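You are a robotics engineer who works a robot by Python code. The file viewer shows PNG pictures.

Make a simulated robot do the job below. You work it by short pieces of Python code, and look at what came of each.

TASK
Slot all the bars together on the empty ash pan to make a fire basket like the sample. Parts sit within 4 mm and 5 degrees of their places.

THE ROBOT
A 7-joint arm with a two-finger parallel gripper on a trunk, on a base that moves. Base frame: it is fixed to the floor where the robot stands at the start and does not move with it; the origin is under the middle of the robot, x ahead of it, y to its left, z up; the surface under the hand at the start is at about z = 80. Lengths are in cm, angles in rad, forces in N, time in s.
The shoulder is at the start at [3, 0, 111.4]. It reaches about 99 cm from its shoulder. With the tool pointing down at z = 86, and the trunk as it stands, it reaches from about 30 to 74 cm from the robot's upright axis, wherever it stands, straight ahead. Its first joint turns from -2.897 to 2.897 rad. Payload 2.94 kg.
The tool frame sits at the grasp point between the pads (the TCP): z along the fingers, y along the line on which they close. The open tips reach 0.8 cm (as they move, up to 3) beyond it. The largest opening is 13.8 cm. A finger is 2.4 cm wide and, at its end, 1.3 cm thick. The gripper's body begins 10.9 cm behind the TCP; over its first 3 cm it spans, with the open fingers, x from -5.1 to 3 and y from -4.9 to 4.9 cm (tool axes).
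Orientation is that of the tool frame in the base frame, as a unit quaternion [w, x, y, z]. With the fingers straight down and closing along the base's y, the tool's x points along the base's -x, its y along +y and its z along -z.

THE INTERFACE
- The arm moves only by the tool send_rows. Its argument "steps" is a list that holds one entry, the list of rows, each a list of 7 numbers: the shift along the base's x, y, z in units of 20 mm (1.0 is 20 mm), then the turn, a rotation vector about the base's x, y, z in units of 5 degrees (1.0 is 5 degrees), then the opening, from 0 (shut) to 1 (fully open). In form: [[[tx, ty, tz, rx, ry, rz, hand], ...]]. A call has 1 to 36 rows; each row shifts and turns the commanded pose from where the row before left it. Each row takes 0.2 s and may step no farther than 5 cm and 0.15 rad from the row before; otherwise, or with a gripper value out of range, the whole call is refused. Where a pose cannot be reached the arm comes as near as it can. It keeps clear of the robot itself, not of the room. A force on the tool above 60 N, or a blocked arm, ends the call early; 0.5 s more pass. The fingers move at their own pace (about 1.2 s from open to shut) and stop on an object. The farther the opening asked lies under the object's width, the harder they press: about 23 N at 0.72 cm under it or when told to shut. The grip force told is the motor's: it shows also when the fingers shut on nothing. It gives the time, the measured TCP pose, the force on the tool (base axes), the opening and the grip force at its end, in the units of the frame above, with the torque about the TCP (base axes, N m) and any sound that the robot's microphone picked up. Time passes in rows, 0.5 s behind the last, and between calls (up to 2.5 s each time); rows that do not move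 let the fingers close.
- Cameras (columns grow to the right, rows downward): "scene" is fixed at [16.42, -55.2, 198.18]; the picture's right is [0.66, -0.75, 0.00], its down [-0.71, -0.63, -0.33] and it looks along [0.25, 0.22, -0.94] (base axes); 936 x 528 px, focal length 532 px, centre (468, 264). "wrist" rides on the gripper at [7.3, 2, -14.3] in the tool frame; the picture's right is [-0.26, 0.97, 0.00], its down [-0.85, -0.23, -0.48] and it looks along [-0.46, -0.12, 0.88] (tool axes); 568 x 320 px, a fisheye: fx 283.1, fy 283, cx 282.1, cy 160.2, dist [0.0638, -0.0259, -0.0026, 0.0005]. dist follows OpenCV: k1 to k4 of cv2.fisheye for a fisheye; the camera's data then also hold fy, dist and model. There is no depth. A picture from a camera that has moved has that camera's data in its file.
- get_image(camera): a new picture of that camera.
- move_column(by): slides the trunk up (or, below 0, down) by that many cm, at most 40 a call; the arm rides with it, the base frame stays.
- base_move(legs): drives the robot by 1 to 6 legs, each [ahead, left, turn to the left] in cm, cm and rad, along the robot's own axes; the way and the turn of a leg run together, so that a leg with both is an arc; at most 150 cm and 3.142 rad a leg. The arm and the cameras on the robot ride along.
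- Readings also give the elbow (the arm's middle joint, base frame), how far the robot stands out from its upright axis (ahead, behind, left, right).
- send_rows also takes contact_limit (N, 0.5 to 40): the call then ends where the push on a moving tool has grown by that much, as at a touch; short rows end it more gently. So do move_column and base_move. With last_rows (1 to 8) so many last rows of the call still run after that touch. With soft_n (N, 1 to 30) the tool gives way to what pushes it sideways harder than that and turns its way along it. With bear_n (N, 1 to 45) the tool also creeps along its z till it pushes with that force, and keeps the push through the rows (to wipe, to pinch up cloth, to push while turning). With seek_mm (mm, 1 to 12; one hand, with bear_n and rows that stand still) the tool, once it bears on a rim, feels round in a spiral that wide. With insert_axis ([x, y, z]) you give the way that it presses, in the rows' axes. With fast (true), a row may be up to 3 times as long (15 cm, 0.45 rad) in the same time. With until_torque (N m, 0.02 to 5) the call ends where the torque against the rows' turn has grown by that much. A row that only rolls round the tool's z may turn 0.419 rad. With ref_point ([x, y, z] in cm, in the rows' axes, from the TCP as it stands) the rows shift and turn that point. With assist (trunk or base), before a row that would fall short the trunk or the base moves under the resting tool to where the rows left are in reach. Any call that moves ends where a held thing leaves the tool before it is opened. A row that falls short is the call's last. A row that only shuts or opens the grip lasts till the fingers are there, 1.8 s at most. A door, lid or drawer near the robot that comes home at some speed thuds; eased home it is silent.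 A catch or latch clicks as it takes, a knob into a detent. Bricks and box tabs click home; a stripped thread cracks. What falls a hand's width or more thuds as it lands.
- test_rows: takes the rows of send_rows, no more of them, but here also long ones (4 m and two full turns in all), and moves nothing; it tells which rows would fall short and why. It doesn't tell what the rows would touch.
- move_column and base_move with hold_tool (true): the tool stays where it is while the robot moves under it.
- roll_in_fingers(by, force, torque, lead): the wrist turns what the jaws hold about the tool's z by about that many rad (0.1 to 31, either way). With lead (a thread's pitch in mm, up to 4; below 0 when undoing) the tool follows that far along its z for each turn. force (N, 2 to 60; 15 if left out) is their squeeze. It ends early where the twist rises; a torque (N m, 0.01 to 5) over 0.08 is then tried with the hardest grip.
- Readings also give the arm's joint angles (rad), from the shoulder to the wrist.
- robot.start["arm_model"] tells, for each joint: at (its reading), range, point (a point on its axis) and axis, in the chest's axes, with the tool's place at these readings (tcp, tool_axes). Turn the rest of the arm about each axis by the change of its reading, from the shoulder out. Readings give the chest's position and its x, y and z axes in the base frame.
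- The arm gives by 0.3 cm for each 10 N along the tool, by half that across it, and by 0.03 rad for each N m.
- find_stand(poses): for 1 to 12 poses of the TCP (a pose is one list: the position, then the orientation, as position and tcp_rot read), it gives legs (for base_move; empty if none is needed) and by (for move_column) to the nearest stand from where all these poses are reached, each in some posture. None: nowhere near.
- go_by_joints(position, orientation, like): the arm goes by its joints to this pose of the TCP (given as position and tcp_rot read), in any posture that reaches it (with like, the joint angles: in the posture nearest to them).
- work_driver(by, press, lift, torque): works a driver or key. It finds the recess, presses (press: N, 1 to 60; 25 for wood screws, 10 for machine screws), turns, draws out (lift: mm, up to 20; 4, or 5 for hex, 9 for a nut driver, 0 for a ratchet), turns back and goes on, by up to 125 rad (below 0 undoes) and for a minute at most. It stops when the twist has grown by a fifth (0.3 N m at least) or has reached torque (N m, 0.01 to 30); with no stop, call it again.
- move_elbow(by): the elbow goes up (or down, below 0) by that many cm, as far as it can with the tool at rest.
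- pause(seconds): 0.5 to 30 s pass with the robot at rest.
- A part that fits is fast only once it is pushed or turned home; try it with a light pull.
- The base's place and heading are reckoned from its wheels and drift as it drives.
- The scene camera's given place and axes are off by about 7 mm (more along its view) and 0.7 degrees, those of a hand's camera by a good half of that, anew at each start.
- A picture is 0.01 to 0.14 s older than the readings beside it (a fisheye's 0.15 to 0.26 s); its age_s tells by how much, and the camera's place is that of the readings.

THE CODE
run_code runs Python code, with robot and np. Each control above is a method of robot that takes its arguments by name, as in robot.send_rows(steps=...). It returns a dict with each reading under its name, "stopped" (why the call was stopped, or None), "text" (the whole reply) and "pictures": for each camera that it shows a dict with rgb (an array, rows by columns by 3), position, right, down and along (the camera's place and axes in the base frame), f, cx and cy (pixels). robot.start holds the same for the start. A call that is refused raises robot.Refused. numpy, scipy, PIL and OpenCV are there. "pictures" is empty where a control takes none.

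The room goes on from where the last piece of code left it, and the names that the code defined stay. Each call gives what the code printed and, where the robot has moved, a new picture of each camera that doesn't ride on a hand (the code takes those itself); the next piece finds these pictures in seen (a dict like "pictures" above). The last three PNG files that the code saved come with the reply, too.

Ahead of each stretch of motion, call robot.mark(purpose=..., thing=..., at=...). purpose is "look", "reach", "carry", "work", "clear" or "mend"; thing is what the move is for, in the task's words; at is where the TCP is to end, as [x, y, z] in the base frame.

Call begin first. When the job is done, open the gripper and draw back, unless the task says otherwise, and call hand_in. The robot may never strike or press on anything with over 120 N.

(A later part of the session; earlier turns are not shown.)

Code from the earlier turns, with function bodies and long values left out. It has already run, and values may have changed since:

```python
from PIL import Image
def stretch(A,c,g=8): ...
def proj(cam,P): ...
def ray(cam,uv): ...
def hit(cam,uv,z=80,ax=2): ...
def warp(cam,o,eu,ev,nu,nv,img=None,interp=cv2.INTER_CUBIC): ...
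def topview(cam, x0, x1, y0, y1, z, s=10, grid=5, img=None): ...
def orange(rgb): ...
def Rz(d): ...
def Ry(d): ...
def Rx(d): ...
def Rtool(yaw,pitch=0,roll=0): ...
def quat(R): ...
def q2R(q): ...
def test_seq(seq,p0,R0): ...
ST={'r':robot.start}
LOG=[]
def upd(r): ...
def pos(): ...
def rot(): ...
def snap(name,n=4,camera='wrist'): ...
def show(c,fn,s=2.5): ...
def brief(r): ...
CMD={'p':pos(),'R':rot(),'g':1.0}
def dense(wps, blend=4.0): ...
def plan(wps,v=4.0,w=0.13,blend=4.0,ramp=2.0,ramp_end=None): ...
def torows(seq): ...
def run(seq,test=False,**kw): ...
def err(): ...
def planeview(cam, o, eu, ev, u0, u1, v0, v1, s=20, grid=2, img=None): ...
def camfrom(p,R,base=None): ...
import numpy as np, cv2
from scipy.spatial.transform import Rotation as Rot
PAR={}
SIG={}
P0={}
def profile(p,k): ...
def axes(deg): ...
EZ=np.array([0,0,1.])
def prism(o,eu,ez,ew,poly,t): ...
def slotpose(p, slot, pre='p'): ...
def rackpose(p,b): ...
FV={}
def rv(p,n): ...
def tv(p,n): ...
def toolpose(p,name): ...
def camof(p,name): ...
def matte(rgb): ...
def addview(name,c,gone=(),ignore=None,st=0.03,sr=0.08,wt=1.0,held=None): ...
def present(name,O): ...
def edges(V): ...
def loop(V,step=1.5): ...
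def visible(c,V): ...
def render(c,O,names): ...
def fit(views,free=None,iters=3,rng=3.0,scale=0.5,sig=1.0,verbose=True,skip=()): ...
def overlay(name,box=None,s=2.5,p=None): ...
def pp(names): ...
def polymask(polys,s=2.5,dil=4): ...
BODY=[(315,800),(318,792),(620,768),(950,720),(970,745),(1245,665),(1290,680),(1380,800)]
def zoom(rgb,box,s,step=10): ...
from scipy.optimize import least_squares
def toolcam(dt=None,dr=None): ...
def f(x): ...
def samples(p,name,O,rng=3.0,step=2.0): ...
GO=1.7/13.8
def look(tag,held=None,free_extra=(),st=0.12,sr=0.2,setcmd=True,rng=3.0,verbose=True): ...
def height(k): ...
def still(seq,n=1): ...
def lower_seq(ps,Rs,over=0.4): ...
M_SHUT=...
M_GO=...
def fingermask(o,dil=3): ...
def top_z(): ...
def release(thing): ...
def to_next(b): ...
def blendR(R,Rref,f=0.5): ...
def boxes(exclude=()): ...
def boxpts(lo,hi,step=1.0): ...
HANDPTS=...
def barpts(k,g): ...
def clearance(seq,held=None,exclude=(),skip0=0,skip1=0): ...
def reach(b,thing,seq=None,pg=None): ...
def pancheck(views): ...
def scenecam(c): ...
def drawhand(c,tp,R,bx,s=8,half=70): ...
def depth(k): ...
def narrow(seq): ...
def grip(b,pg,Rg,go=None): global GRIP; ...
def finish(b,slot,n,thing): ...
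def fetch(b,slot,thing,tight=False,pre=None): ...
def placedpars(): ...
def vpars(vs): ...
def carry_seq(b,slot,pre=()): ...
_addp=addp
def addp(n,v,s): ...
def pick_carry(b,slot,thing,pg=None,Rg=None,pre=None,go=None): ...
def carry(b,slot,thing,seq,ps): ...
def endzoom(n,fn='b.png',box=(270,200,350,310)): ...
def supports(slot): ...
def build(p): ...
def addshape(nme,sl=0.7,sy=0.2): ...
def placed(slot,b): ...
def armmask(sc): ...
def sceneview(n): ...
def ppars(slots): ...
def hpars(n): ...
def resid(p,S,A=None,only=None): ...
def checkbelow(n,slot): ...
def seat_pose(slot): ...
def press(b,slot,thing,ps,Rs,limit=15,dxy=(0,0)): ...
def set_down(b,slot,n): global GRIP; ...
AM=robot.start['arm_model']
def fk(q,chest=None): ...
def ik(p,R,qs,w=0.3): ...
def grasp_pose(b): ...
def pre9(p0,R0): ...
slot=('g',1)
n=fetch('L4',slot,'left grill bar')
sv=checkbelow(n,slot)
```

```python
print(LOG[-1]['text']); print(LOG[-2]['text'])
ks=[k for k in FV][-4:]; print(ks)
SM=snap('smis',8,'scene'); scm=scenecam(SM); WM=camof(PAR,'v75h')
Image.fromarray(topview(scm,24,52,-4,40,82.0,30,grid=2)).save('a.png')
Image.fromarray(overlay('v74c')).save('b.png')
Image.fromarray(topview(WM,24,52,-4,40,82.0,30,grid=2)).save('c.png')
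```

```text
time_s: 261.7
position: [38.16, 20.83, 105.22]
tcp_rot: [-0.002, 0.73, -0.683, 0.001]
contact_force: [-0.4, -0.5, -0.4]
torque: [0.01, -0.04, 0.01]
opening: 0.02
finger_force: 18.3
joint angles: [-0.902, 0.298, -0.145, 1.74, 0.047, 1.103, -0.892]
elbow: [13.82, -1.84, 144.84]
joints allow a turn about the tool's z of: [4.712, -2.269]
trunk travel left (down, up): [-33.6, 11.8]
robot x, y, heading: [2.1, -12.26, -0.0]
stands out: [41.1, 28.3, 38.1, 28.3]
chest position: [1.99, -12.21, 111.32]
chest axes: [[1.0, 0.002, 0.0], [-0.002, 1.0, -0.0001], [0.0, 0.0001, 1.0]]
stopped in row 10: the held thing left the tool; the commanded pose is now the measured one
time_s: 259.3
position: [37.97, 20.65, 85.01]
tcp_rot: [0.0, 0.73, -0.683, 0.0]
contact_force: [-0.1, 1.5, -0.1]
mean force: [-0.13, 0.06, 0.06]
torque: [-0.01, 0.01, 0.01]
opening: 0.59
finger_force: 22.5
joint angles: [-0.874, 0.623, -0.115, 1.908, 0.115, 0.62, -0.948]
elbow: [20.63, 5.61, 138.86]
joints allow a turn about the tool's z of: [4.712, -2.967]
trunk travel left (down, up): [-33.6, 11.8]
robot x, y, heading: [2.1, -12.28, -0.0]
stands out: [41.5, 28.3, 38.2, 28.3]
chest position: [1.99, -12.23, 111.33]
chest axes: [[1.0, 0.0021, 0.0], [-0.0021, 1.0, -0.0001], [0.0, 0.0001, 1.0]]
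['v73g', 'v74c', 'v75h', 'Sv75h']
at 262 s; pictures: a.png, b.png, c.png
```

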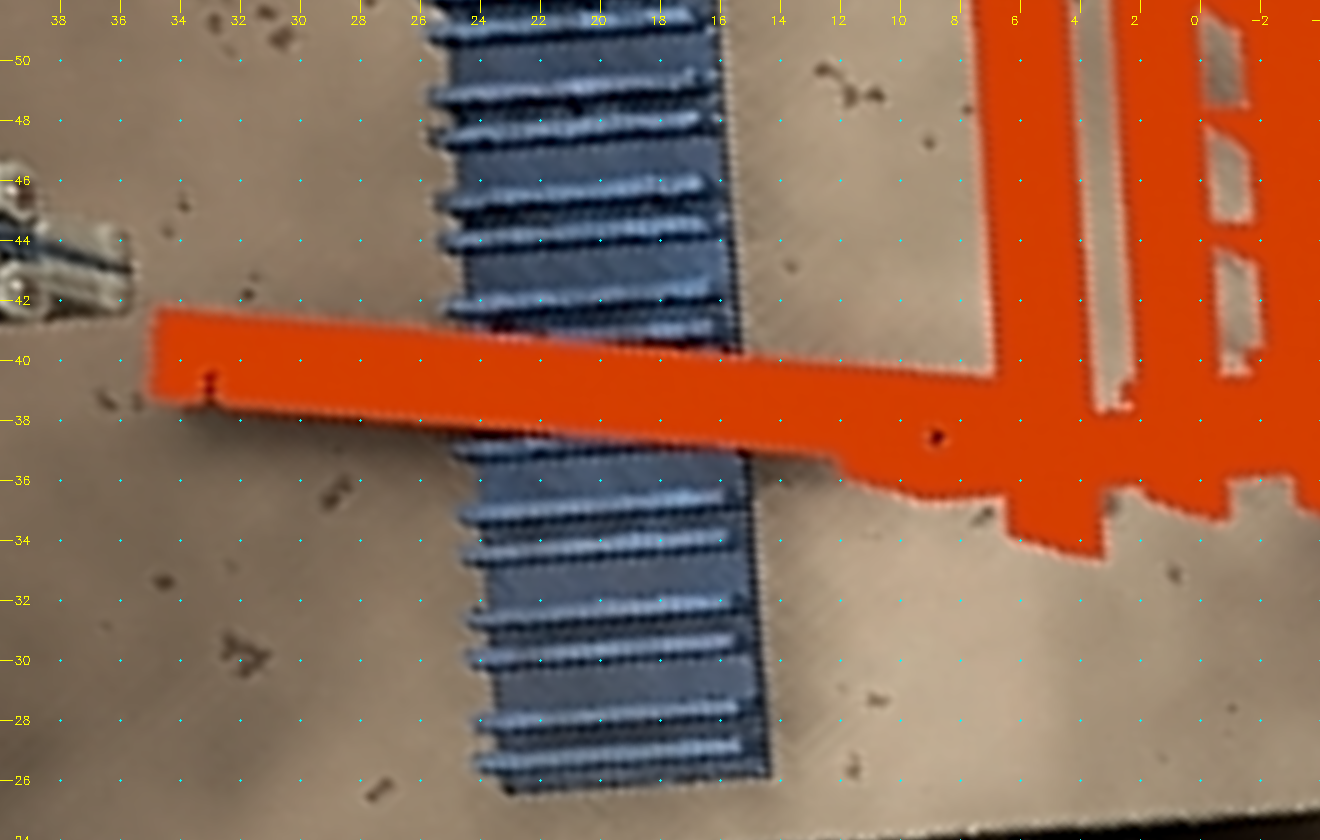

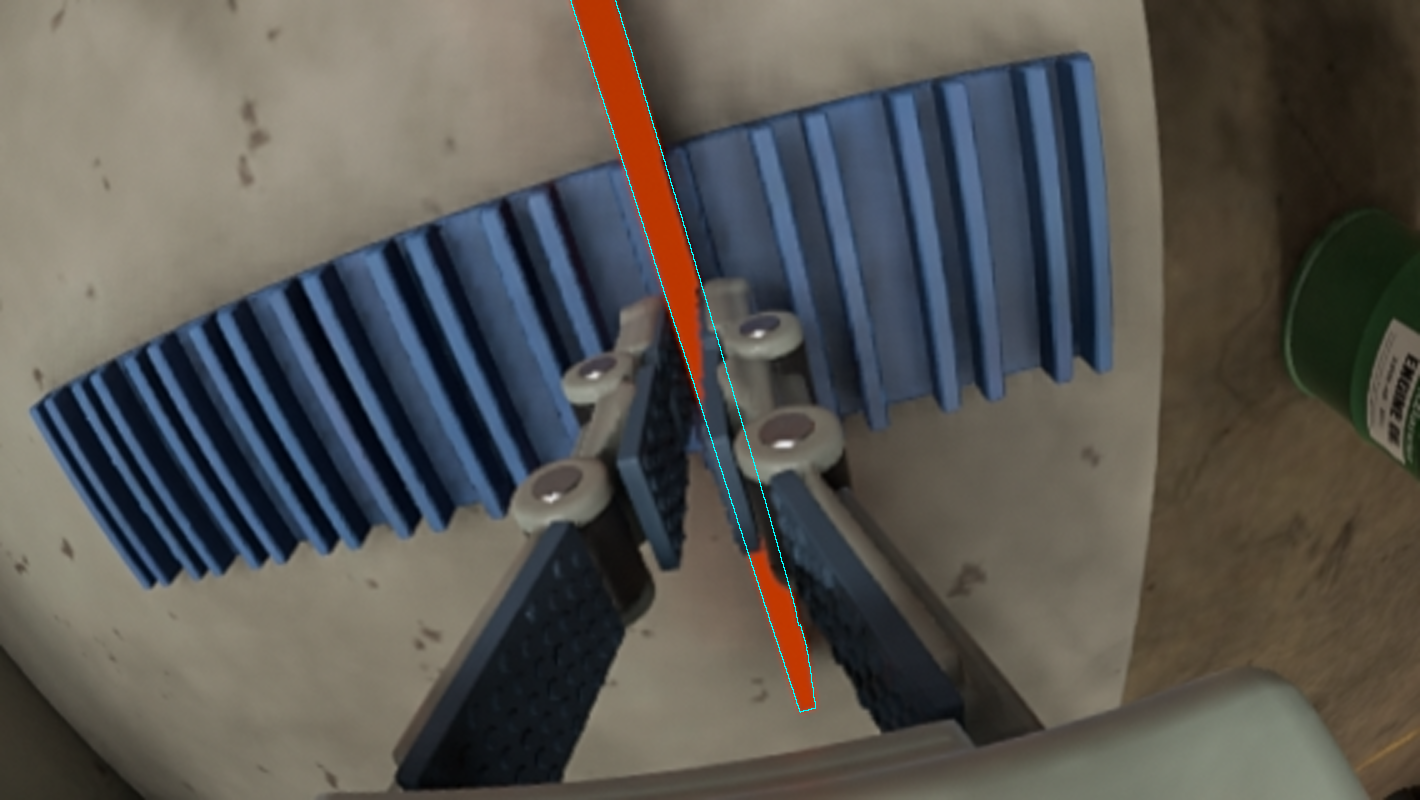

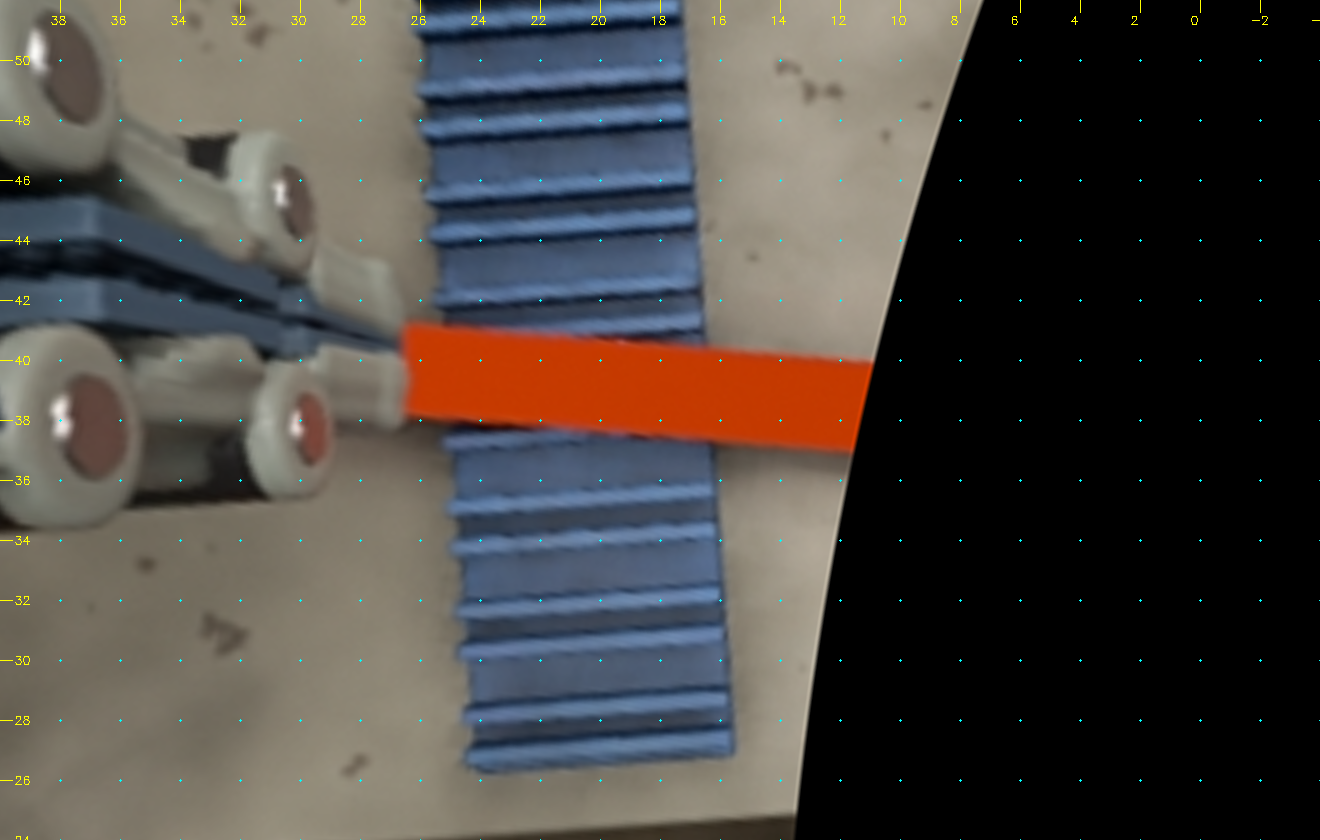

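```python
# free (flat) bar in the model
FLAT={'on':True}
for k,v,s in[('Fx',39.05,.5),('Fy',20.7,.6),('Fz',82.02,.1),('Fyaw',-4.7,2),('Froll',0,1.5),('Fpitch',0,.5)]: _addp(k,v,s)
def flatpose(p):
    up,eu=axes(p['Fyaw'])   # up: from slots to top edge
    Rr=Rot.from_rotvec(eu*p['Froll']+up*p['Fpitch'],degrees=True).as_matrix()
    return np.array([p['Fx'],p['Fy'],p['Fz']]),Rr@eu,Rr@up,Rr@EZ
_build2=build
def build(p):
    O=_build2(p); c,eu,up,nz=flatpose(p); O['F']=prism(c-up*p['Hg']/2,eu,up,nz,profile(p,'g'),p['t']); return O
_present=present
def present(name,O): return [n for n in _present(name,O) if n!='F' or FV[name].get('flat')]
FP=['Fx','Fy','Fz','Fyaw','Froll','Fpitch']
FV['v75h']['held']=None; FV['Sv75h']['held']=None; FV['v75h']['flat']=True; FV['Sv75h']['flat']=True
fit(['v75h','Sv75h'],FP+[ 'v75h_'+a+b for a in 'tr' for b in 'xyz'],iters=3,rng=3,scale=0.5); pp(FP)
fit(['Sv75h'],FP,iters=2,rng=2,scale=0.4); pp(FP)
Image.fromarray(overlay('Sv75h',(230,90,400,250),6)).save('a.png')
EX,EY=axes(PAR['pyaw']); C=np.array([PAR['px'],PAR['py'],0]); ZT=slotpose(PAR,(7,1),'p')[0][2]+PAR['H']; print(ZT)
def RX(deg): return Rot.from_rotvec(EX*deg,degrees=True).as_matrix()
lo=np.array([r_[0] for r_ in AM['range']]); hi=np.array([r_[1] for r_ in AM['range']])
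for pit in(0,15,25,35):
    Rv=Rtool(PAR['pyaw'],pit); Rh=RX(90)@Rv
    ph=C-EY*13.0+EZ*(ZT+0.3)+EY*0.5-Rh[:,2]*2.9
    seq=[([39,20.7,85],Rtool(85.3)),([39,20.7,107],Rtool(85.3)),([42,10,107],Rtool(4)),(C-EY*13+EZ*106.5,Rtool(4)),(C-EY*14+EZ*110,Rtool(4)),(C-EY*22+EZ*108,RX(45)@Rtool(4,pit/2)),(ph-EY*5,Rh),(ph,Rh),(ph+EZ*4,Rh),(C-EY*9+EZ*109,RX(45)@Rv),(C-EY*6+EZ*108,Rv),(C-EY*6+EZ*104.5,Rv)]
    print(pit,test_seq(seq,CMD['p'],CMD['R'])[:260])
```

```text
v75h:180/4 0.18 Sv75h:1956/79 0.19
Fx=39.08(0.03) Fy=20.91(0.23) Fz=81.97(0.09) Fyaw=-4.65(0.13) Froll=0.02(1.15) Fpitch=0.11(0.48)
Sv75h:1958/79 0.19
Fx=39.06(0.03) Fy=20.89(0.23) Fz=82.02(0.10) Fyaw=-4.68(0.18) Froll=0.06(1.38) Fpitch=0.03(0.49)
102.66490430891704
0 every row is in reach
15 every row is in reach
25 every row is in reach
35 every row is in reach
at 262 s; pictures: scene, a.png
```

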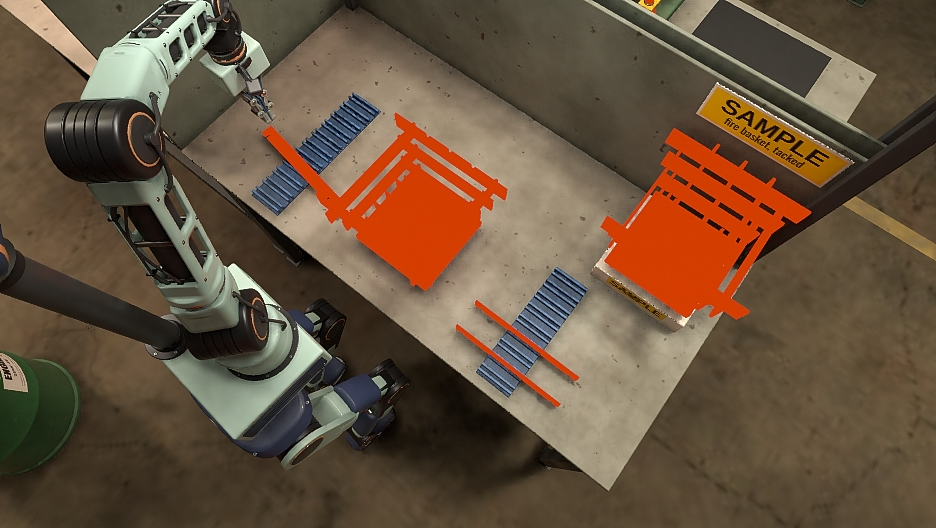

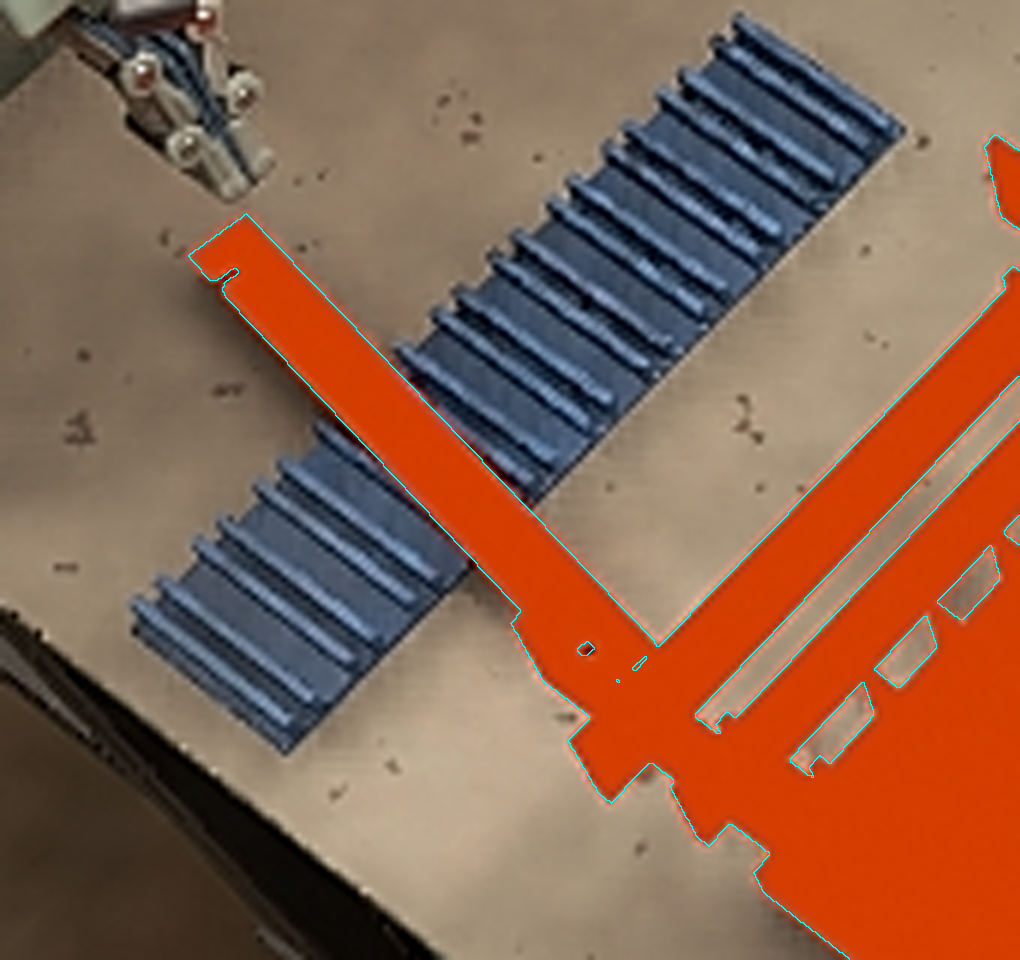

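```python
def genmask(o,dil=3):
    tc=toolcam(); m=polymask([BODY],dil=0)
    for sy in(-1,1):
        a=o/2
        for pts in([(a-.05,3.1),(a+1.45,3.1),(a+1.45,-1),(a-.05,-1)],[(a-.05,.3),(a+1.6,.3),(a+2.4,-.4),(a+2.4,-5.9),(a-.05,-5.9)],[(a+.2,-5),(a+2.4,-5),(4.6,-11),(2.2,-11)]):
            P=np.array([[sx*1.35,sy*y,z] for y,z in pts for sx in(-1,1)])
            cv2.fillConvexPoly(m,cv2.convexHull(np.round(proj(tc,P)).astype(np.int32)),1)
    return cv2.dilate(m,np.ones((2*dil+1,2*dil+1),np.uint8))
def fingermask(o,dil=3): return M_SHUT if o<1.0 else M_GO if o<2 else genmask(o)
_addview=addview
def addview(name,c,**kw): _addview(name,c,**kw); FV[name]['flat']=FLAT['on']
CMD['p']=pos(); CMD['R']=rot(); CMD['g']=0.0
GW=4.4/13.8
fc,feu,fup,fn=flatpose(PAR); Rf=Rtool(90+PAR['Fyaw']); pf=np.r_[fc[:2],84.7]
robot.mark(purpose='mend',thing='fallen grill bar',at=[float(x) for x in pf])
seq=still(plan([(pf+EZ*9,Rf,GW,3),(pf+EZ*1.8,Rf,GW)]),1); print(len(seq))
r=run(seq); brief(r)
n=look('g',st=0.06,sr=0.1,verbose=False); sv=sceneview(n)
fit([n,sv,'Sv75h'],FP+[n+'_'+a+b for a in 'tr' for b in 'xyz'],iters=2,rng=2.5,scale=0.4); pp(FP)
CMD['p'],CMD['R']=toolpose(PAR,n); print('bar in tool',CMD['R'].T@(flatpose(PAR)[0]-CMD['p']))
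Image.fromarray(overlay(n)).save('a.png')
```

```text
8
{'stopped': None, 'time_s': 263.5, 'position': [38.9, 21.0, 86.17], 'tcp_rot': [-0.002, -0.676, 0.737, -0.001], 'contact_force': [-0.2, -0.3, 0.5], 'torque': [-0.02, -0.03, -0.01], 'opening': 4.33, 'finger_force': 0.0}
v76g:414/1 0.13 Sv76g:1866/83 0.22 Sv75h:1974/79 0.19
Fx=39.07(0.02) Fy=20.88(0.11) Fz=81.92(0.06) Fyaw=-4.70(0.09) Froll=0.07(0.71) Fpitch=0.11(0.33)
bar in tool [ 0.026 -0.167  4.386]
at 263 s; pictures: scene, a.png
```

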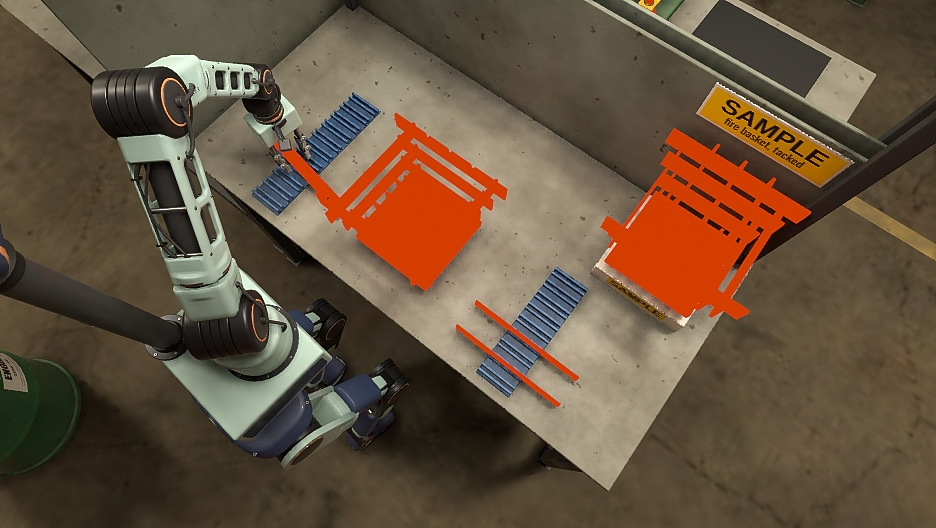

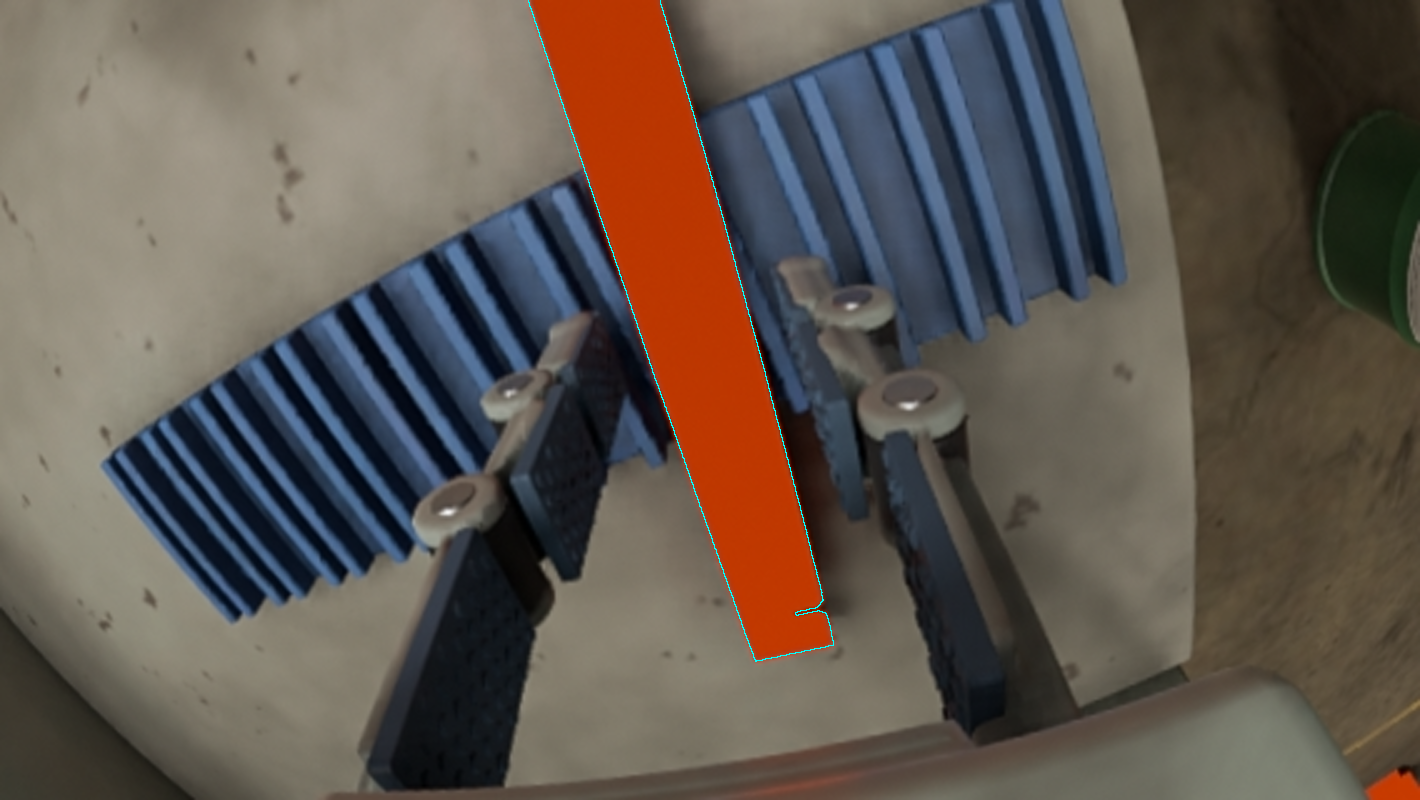

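```python
fc,feu,fup,fn=flatpose(PAR); Rf=Rtool(90+PAR['Fyaw']); pf=np.r_[fc[:2],84.65]; G2=3.6/13.8
seq=[(pf+EZ*z,Rf,G2) for z in(1.35,1.1,0.8,0.5,0.3,0.15,0.0,-0.1,-0.2,-0.3,-0.4,-0.5)]
r=run(still(seq,1),contact_limit=4); brief(r)
if r['stopped']: CMD['p']=np.r_[pf[:2],pos()[2]]; CMD['R']=Rf
n=look('g',st=0.06,sr=0.1,setcmd=False); tp,Rt=toolpose(PAR,n); print(tp,'bar in tool',Rt.T@(fc-tp))
Image.fromarray(overlay(n)).save('a.png')
```

```text
{'stopped': "stopped in row 10: the force on the tool changed by as much as was asked; the commanded pose now lies on the row's line, as far along as the tool got", 'time_s': 266.1, 'position': [39.12, 20.67, 84.74], 'tcp_rot': [0.002, -0.679, 0.734, 0.001], 'contact_force': [1.0, 0.1, 0.7], 'torque': [0.01, -0.01, 0.01], 'opening': 3.55, 'finger_force': 0.0}
v77g:261/1 0.13
v77g fit-read [ 0.008 -0.007 -0.007] [ 0.001 -0.003 -0.003] fit-cmd [ 0.06  -0.226 -0.044] [ 0.249 -0.072  0.286]
[39.133 20.651 84.696] bar in tool [-0.208  0.08   2.78 ]
at 266 s; pictures: scene, a.png
```

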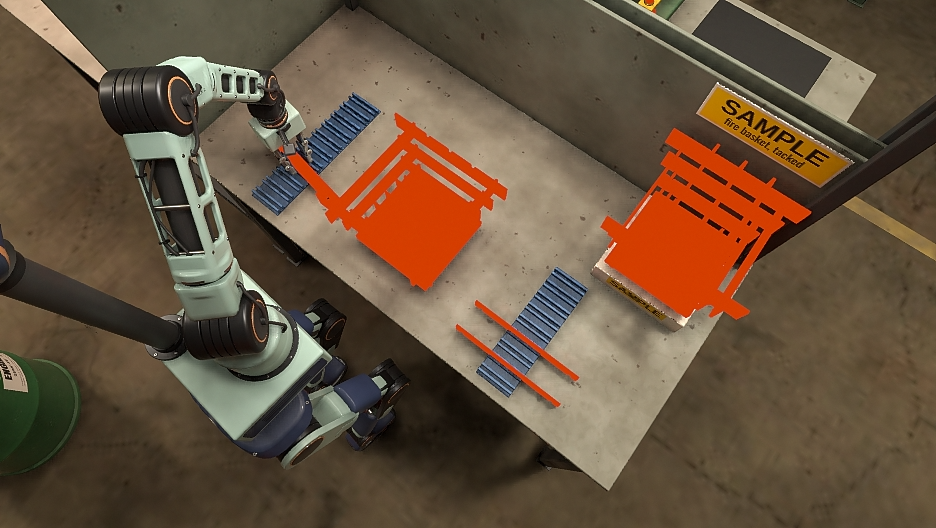

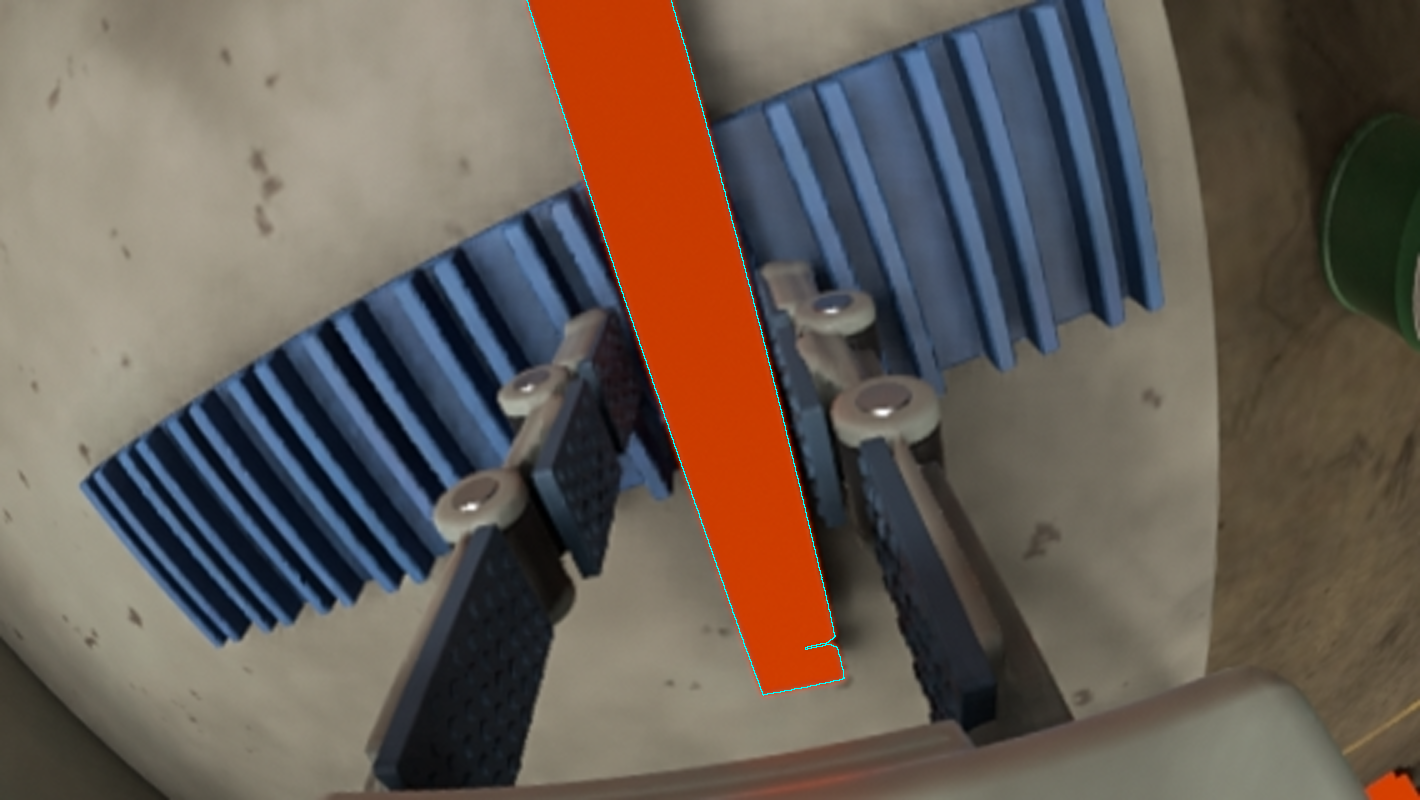

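```python
p0=CMD['p'].copy(); R0=CMD['R']
r=run([(p0,R0,0.0),(p0,R0,0.0)]); brief(r)
assert 2.6<r['opening']<3.2
r=run(still([(p0+EZ*z,R0,0.0) for z in(0.2,0.5,0.9,1.4,2.0)],3)); brief(r); print(r.get('mean force'))
n=look('g',st=0.06,sr=0.1,setcmd=False,verbose=False) if False else None
c=snap('lift1',3); show(c,'a.png')
```

```text
{'stopped': None, 'time_s': 266.9, 'position': [39.1, 20.67, 84.74], 'tcp_rot': [0.001, -0.679, 0.734, 0.002], 'contact_force': [-0.8, -1.0, -0.3], 'torque': [0.08, 0.01, 0.04], 'opening': 2.97, 'finger_force': 22.7}
{'stopped': None, 'time_s': 268.5, 'position': [39.11, 20.83, 86.72], 'tcp_rot': [0.001, -0.679, 0.734, 0.002], 'contact_force': [0.4, 0.3, -4.0], 'torque': [-0.01, 0.02, -0.01], 'opening': 2.97, 'finger_force': 22.9}
[0.23, 0.1, -3.62]
at 269 s; pictures: scene, a.png
```

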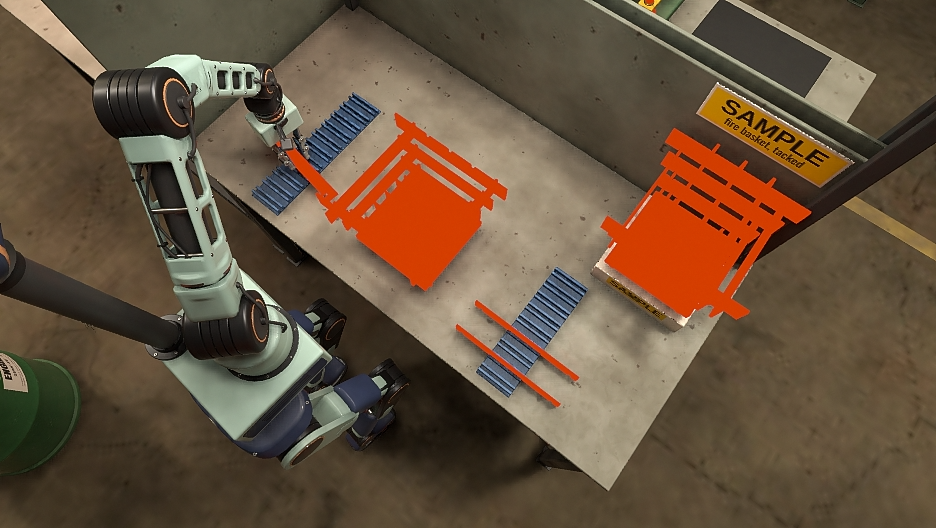

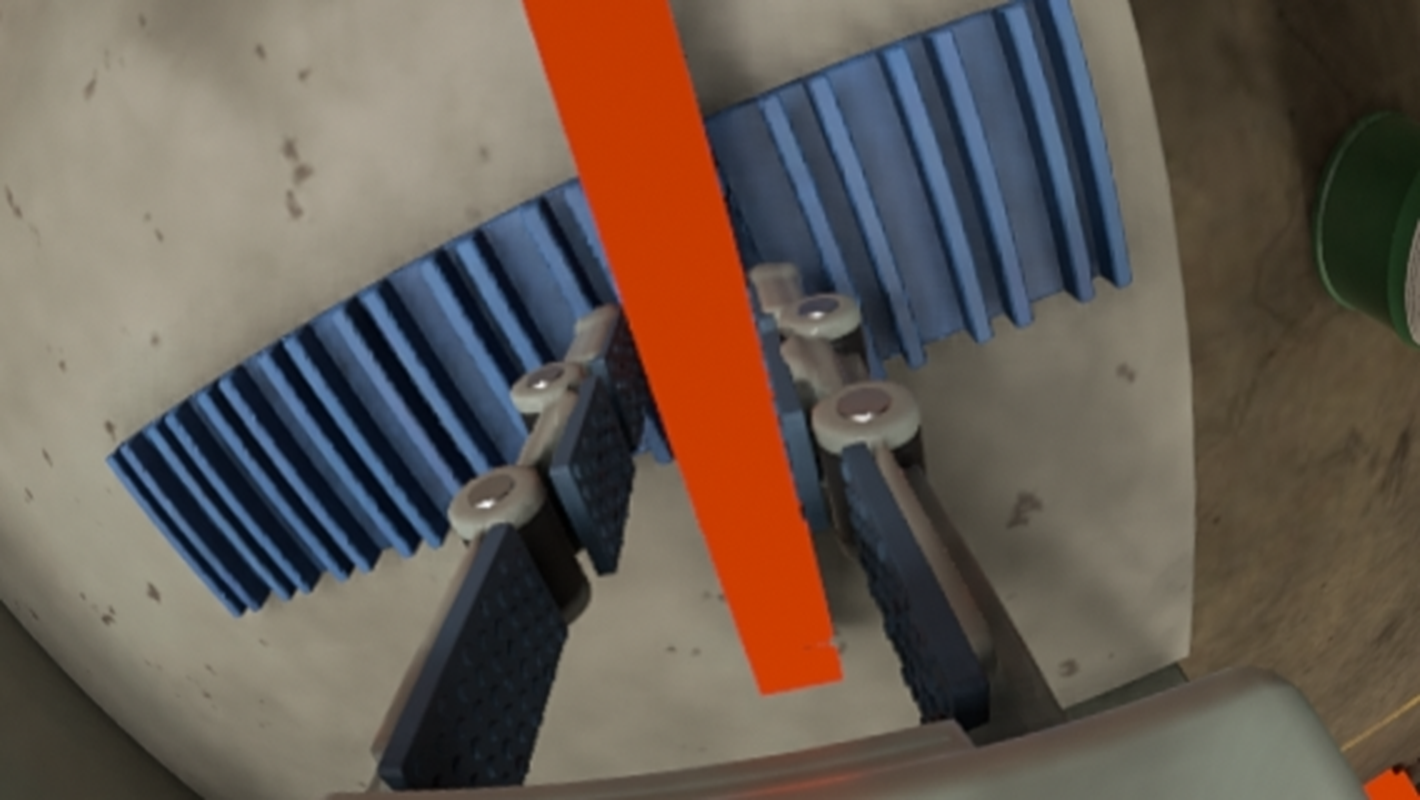

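```python
R4=Rtool(PAR['pyaw']); zc=ZT+3.08+1.6; p0=CMD['p'].copy(); R0=CMD['R']
lay=C-EY*13.0+EZ*(ZT+3.08)
seq=still(plan([(np.r_[p0[:2],zc],R4,0,4),(C+EY*20+EZ*zc,R4,0,6),(lay+EZ*1.5,R4,0)],v=2.4,w=0.13,ramp=3,ramp_end=3),1); print(len(seq))
HANDPTS['flat']=boxpts([-13.95,-1.5,2.48],[13.75,1.5,3.08],.6); print(clearance(seq)); del HANDPTS['flat']
t=run(seq,test=True); print(t); assert t.startswith('every')
robot.mark(purpose='mend',thing='fallen grill bar, to be laid on the top tier for a new grip',at=[float(x) for x in lay])
r=run(seq); brief(r); print(r['joint angles'])
c=snap('lift2',3); show(c,'a.png')
```

```text
35
{'flat': (1.5, 'p(7, -1)', 34), 'fing': (3.88, 'p(6, -1)', 32)}
every row is in reach
{'stopped': None, 'time_s': 275.6, 'position': [47.04, -26.97, 107.18], 'tcp_rot': [0.002, -0.035, 0.999, -0.001], 'contact_force': [0.0, 0.2, -4.0], 'torque': [-0.03, -0.02, 0.0], 'opening': 2.97, 'finger_force': 23.4}
[-0.347, 0.297, -0.82, 1.784, 0.232, 1.159, -0.613]
at 276 s; pictures: scene, a.png
```

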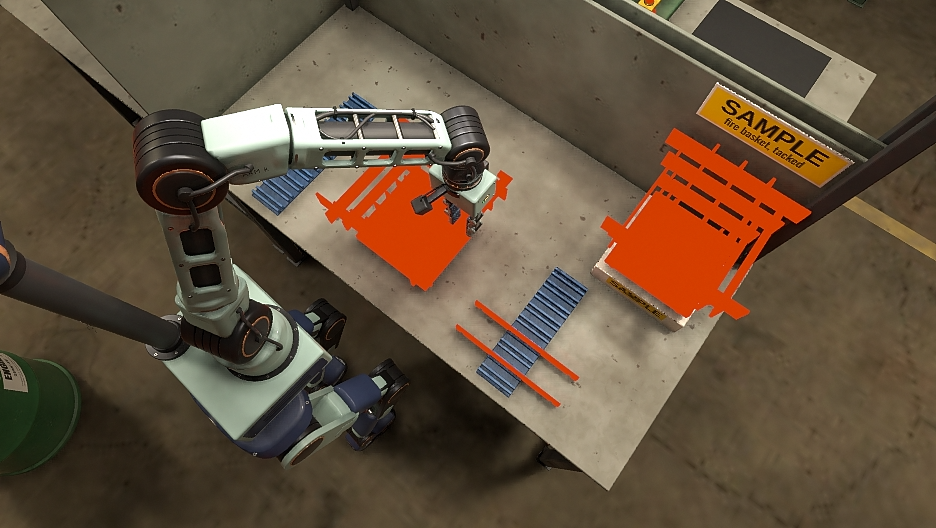

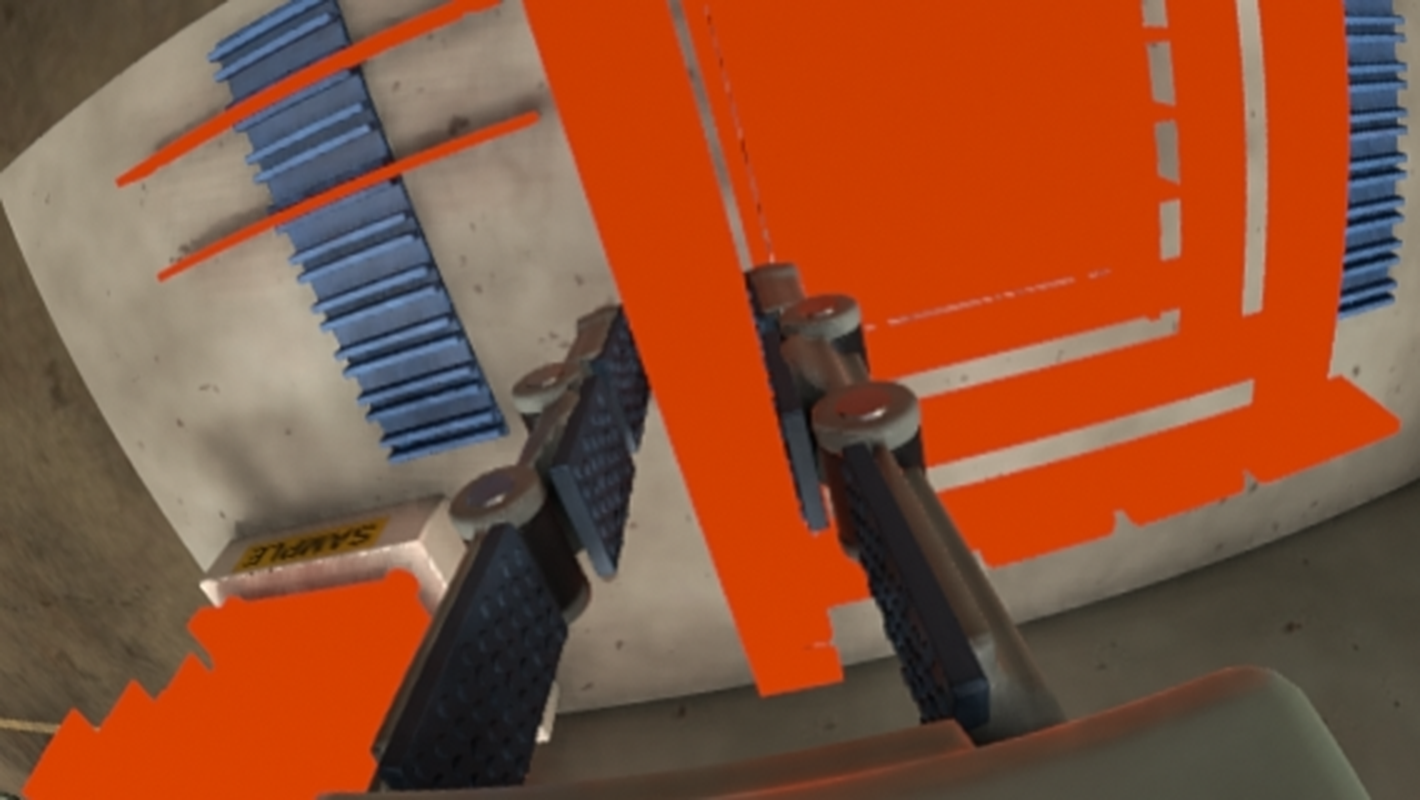

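```python
CMD['p']=pos(); lay=C-EY*13.0+EX*0.6+EZ*(ZT+3.08)
p0=CMD['p'].copy()
seq=[(np.r_[p0[:2]+(lay[:2]-p0[:2])*f,lay[2]+z],R4,0.0) for f,z in((.5,1.15),(1,.75),(1,.4),(1,.2),(1,.05),(1,-.1),(1,-.25),(1,-.4))]
r=run(still(seq,1),contact_limit=5); brief(r); print(pos()-lay)
assert r['stopped'] and abs(pos()[2]-lay[2])<0.35
CMD['p']=np.r_[lay[:2],pos()[2]]; CMD['R']=R4; p0=CMD['p'].copy()
robot.mark(purpose='clear',thing='fallen grill bar',at=[float(x) for x in p0+EZ*2.5])
r=run(still([(p0,R4,4.0/13.8)]+[(p0+EZ*z,R4,4.0/13.8) for z in(0.5,1.6,2.5)],1)); brief(r)
# flat bar: axis along X, top edge to -Y
for k,v in dict(Fx=lay[0]+0.1,Fy=lay[1],Fz=ZT+0.3,Fyaw=PAR['pyaw']-90,Froll=0,Fpitch=0).items(): PAR[k]=P0[k]=v
SIG['Fz']=0.06
n=look('r',st=0.08,sr=0.12,verbose=False,free_extra=FP); sv=sceneview(n)
fr=FP+[n+'_'+a+b for a in 'tr' for b in 'xyz']+ppars([(7,-1),(7,1),(6,-1),(6,1)])
fit([n,sv],fr,iters=2,rng=2.0,scale=0.4); pp(FP); CMD['p'],CMD['R']=toolpose(PAR,n)
for s in [(7,-1),(7,1)]: pp(ppars([s]))
d=flatpose(PAR)[0]-C; print(d@EX,d@EY,d[2]-ZT)
Image.fromarray(overlay(n)).save('a.png')
```

```text
{'stopped': "stopped in row 9: the force on the tool changed by as much as was asked; the commanded pose now lies on the row's line, as far along as the tool got", 'time_s': 278.1, 'position': [47.39, -26.84, 105.54], 'tcp_rot': [0.004, -0.035, 0.999, 0.0], 'contact_force': [0.2, 0.4, -2.5], 'torque': [0.05, 0.06, 0.03], 'opening': 2.97, 'finger_force': 23.1}
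[-0.063 -0.068 -0.205]
{'stopped': None, 'time_s': 279.5, 'position': [47.21, -26.79, 108.2], 'tcp_rot': [0.004, -0.035, 0.999, 0.0], 'contact_force': [0.5, 0.3, 0.1], 'torque': [-0.02, -0.01, 0.01], 'opening': 3.94, 'finger_force': 0.1}
v78r:1230/129 0.15 Sv78r:1312/77 0.20
Fx=47.44(0.10) Fy=-26.79(0.03) Fz=102.96(0.06) Fyaw=-86.13(0.09) Froll=-0.19(1.23) Fpitch=-0.04(0.38)
p_7_-1u=-0.01(0.09) p_7_-1w=0.04(0.09) p_7_-1z=0.07(0.27) p_7_-1tilt=0.07(0.96) p_7_-1lean=0.09(0.69) p_7_-1yaw=-0.01(0.20)
p_7_1u=-0.05(0.04) p_7_1w=0.05(0.04) p_7_1z=0.02(0.05) p_7_1tilt=-0.11(0.22) p_7_1lean=0.65(0.35) p_7_1yaw=0.09(0.14)
0.5838246438230816 -13.020417099282032 0.2946953776464625
at 280 s; pictures: scene, a.png
```

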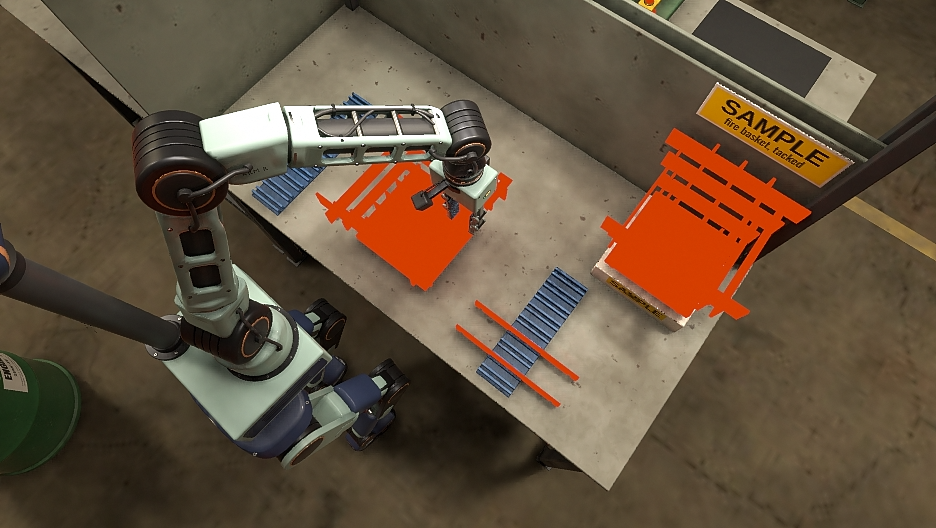

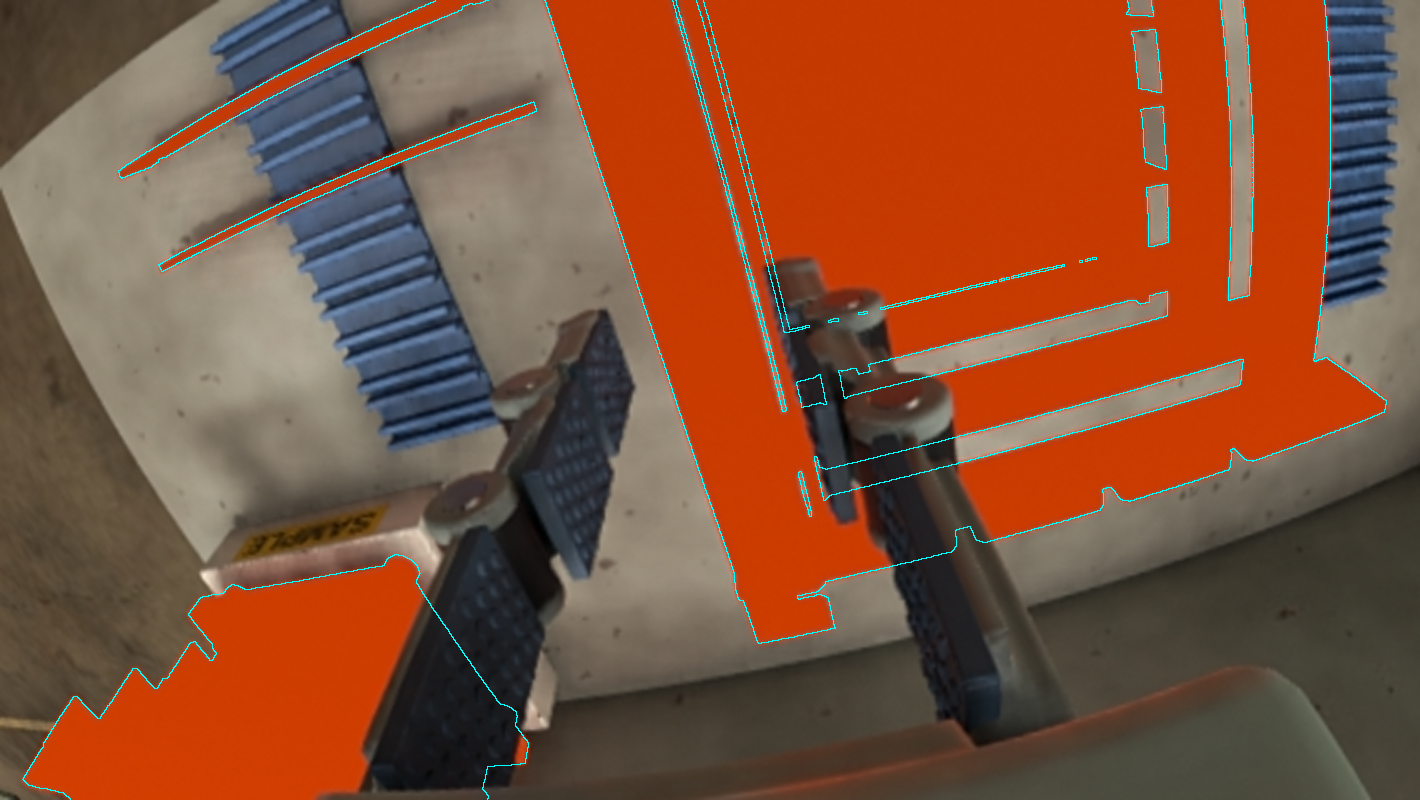

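```python
_boxes=boxes
def boxes(exclude=()):
    B=_boxes(exclude)
    if FLAT['on'] and 'F' not in exclude:
        c,eu,up,nz=flatpose(PAR); B.append(('F',c,np.stack([eu,up,nz],1),np.array([PAR['Lg']/2,PAR['Hg']/2,.3])))
    return B
PIT=15
def side_pose():
    c,eu,up,nz=flatpose(PAR); Rv=Rtool(PAR['Fyaw']+90,PIT); Rh=Rot.from_rotvec(axes(PAR['Fyaw']+90)[0]*90,degrees=True).as_matrix()@Rv
    p=c+up*(PAR['Hg']/2-2.15)-Rh[:,2]*2.95; p[2]=c[2]
    xs,zs=np.meshgrid(np.linspace(-1.2,1.2,41),np.linspace(-0.35,2.95,61)); X=p+xs.reshape(-1,1)*Rh[:,0]+zs.reshape(-1,1)*Rh[:,2]; X=X[(X-c)@up<PAR['Hg']/2]
    return p-eu*((X.mean(0)-c)@eu),Rh
ph,Rh=side_pose(); print(ph,Rh)
pre=ph-Rh[:,2]*3.8
Rm=blendR(CMD['R'],Rh,0.45); tipm=C+EX*0-EY*18+EZ*106.0
Rn=blendR(CMD['R'],Rh,0.92); tipn=C-EX*0.3-EY*17.8+EZ*103.2
seq=still(plan([(tipm-Rm[:,2]*2.95,Rm,GO,3),(tipn-Rn[:,2]*2.95,Rn,GO,1.5),(pre,Rh,GO)],w=0.12),2)
print(len(seq),clearance(seq)); print(clearance(seq+[(ph,Rh,GO)],exclude=('F',),skip0=len(seq))); t=run(seq+[(ph,Rh,GO)],test=True); print(t)
# rough prediction of the arm's posture
q=np.array(ST['r']['joint angles'])
for p_,R_,g_ in seq:
    def f(x):
        P,Rr,_=fk(x); return np.r_[(P-p_),Rot.from_matrix(Rr@R_.T).as_rotvec()*30,(x-q)*0.3]
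    q=least_squares(f,np.clip(q,lo+.01,hi-.01),bounds=(lo,hi)).x
print(q,fk(q)[2][[3,5]],np.linalg.norm(fk(q)[0]-pre))
```

```text
[ 47.17  -29.026 102.959] [[-0.981 -0.     0.193]
 [ 0.193  0.     0.981]
 [-0.     1.    -0.   ]]
18 {'fing': (1.26, 'F', 17)}
{'fing': (0.73, 'p(6, -1)', 18)}
every row is in reach
[ 0.958  1.058  0.069  1.333  0.962  2.007 -0.935] [[ 24.175 -39.217 126.154]
 [ 41.191 -59.444 102.959]] 1.8625536265715293e-08
at 280 s; pictures: scene
```

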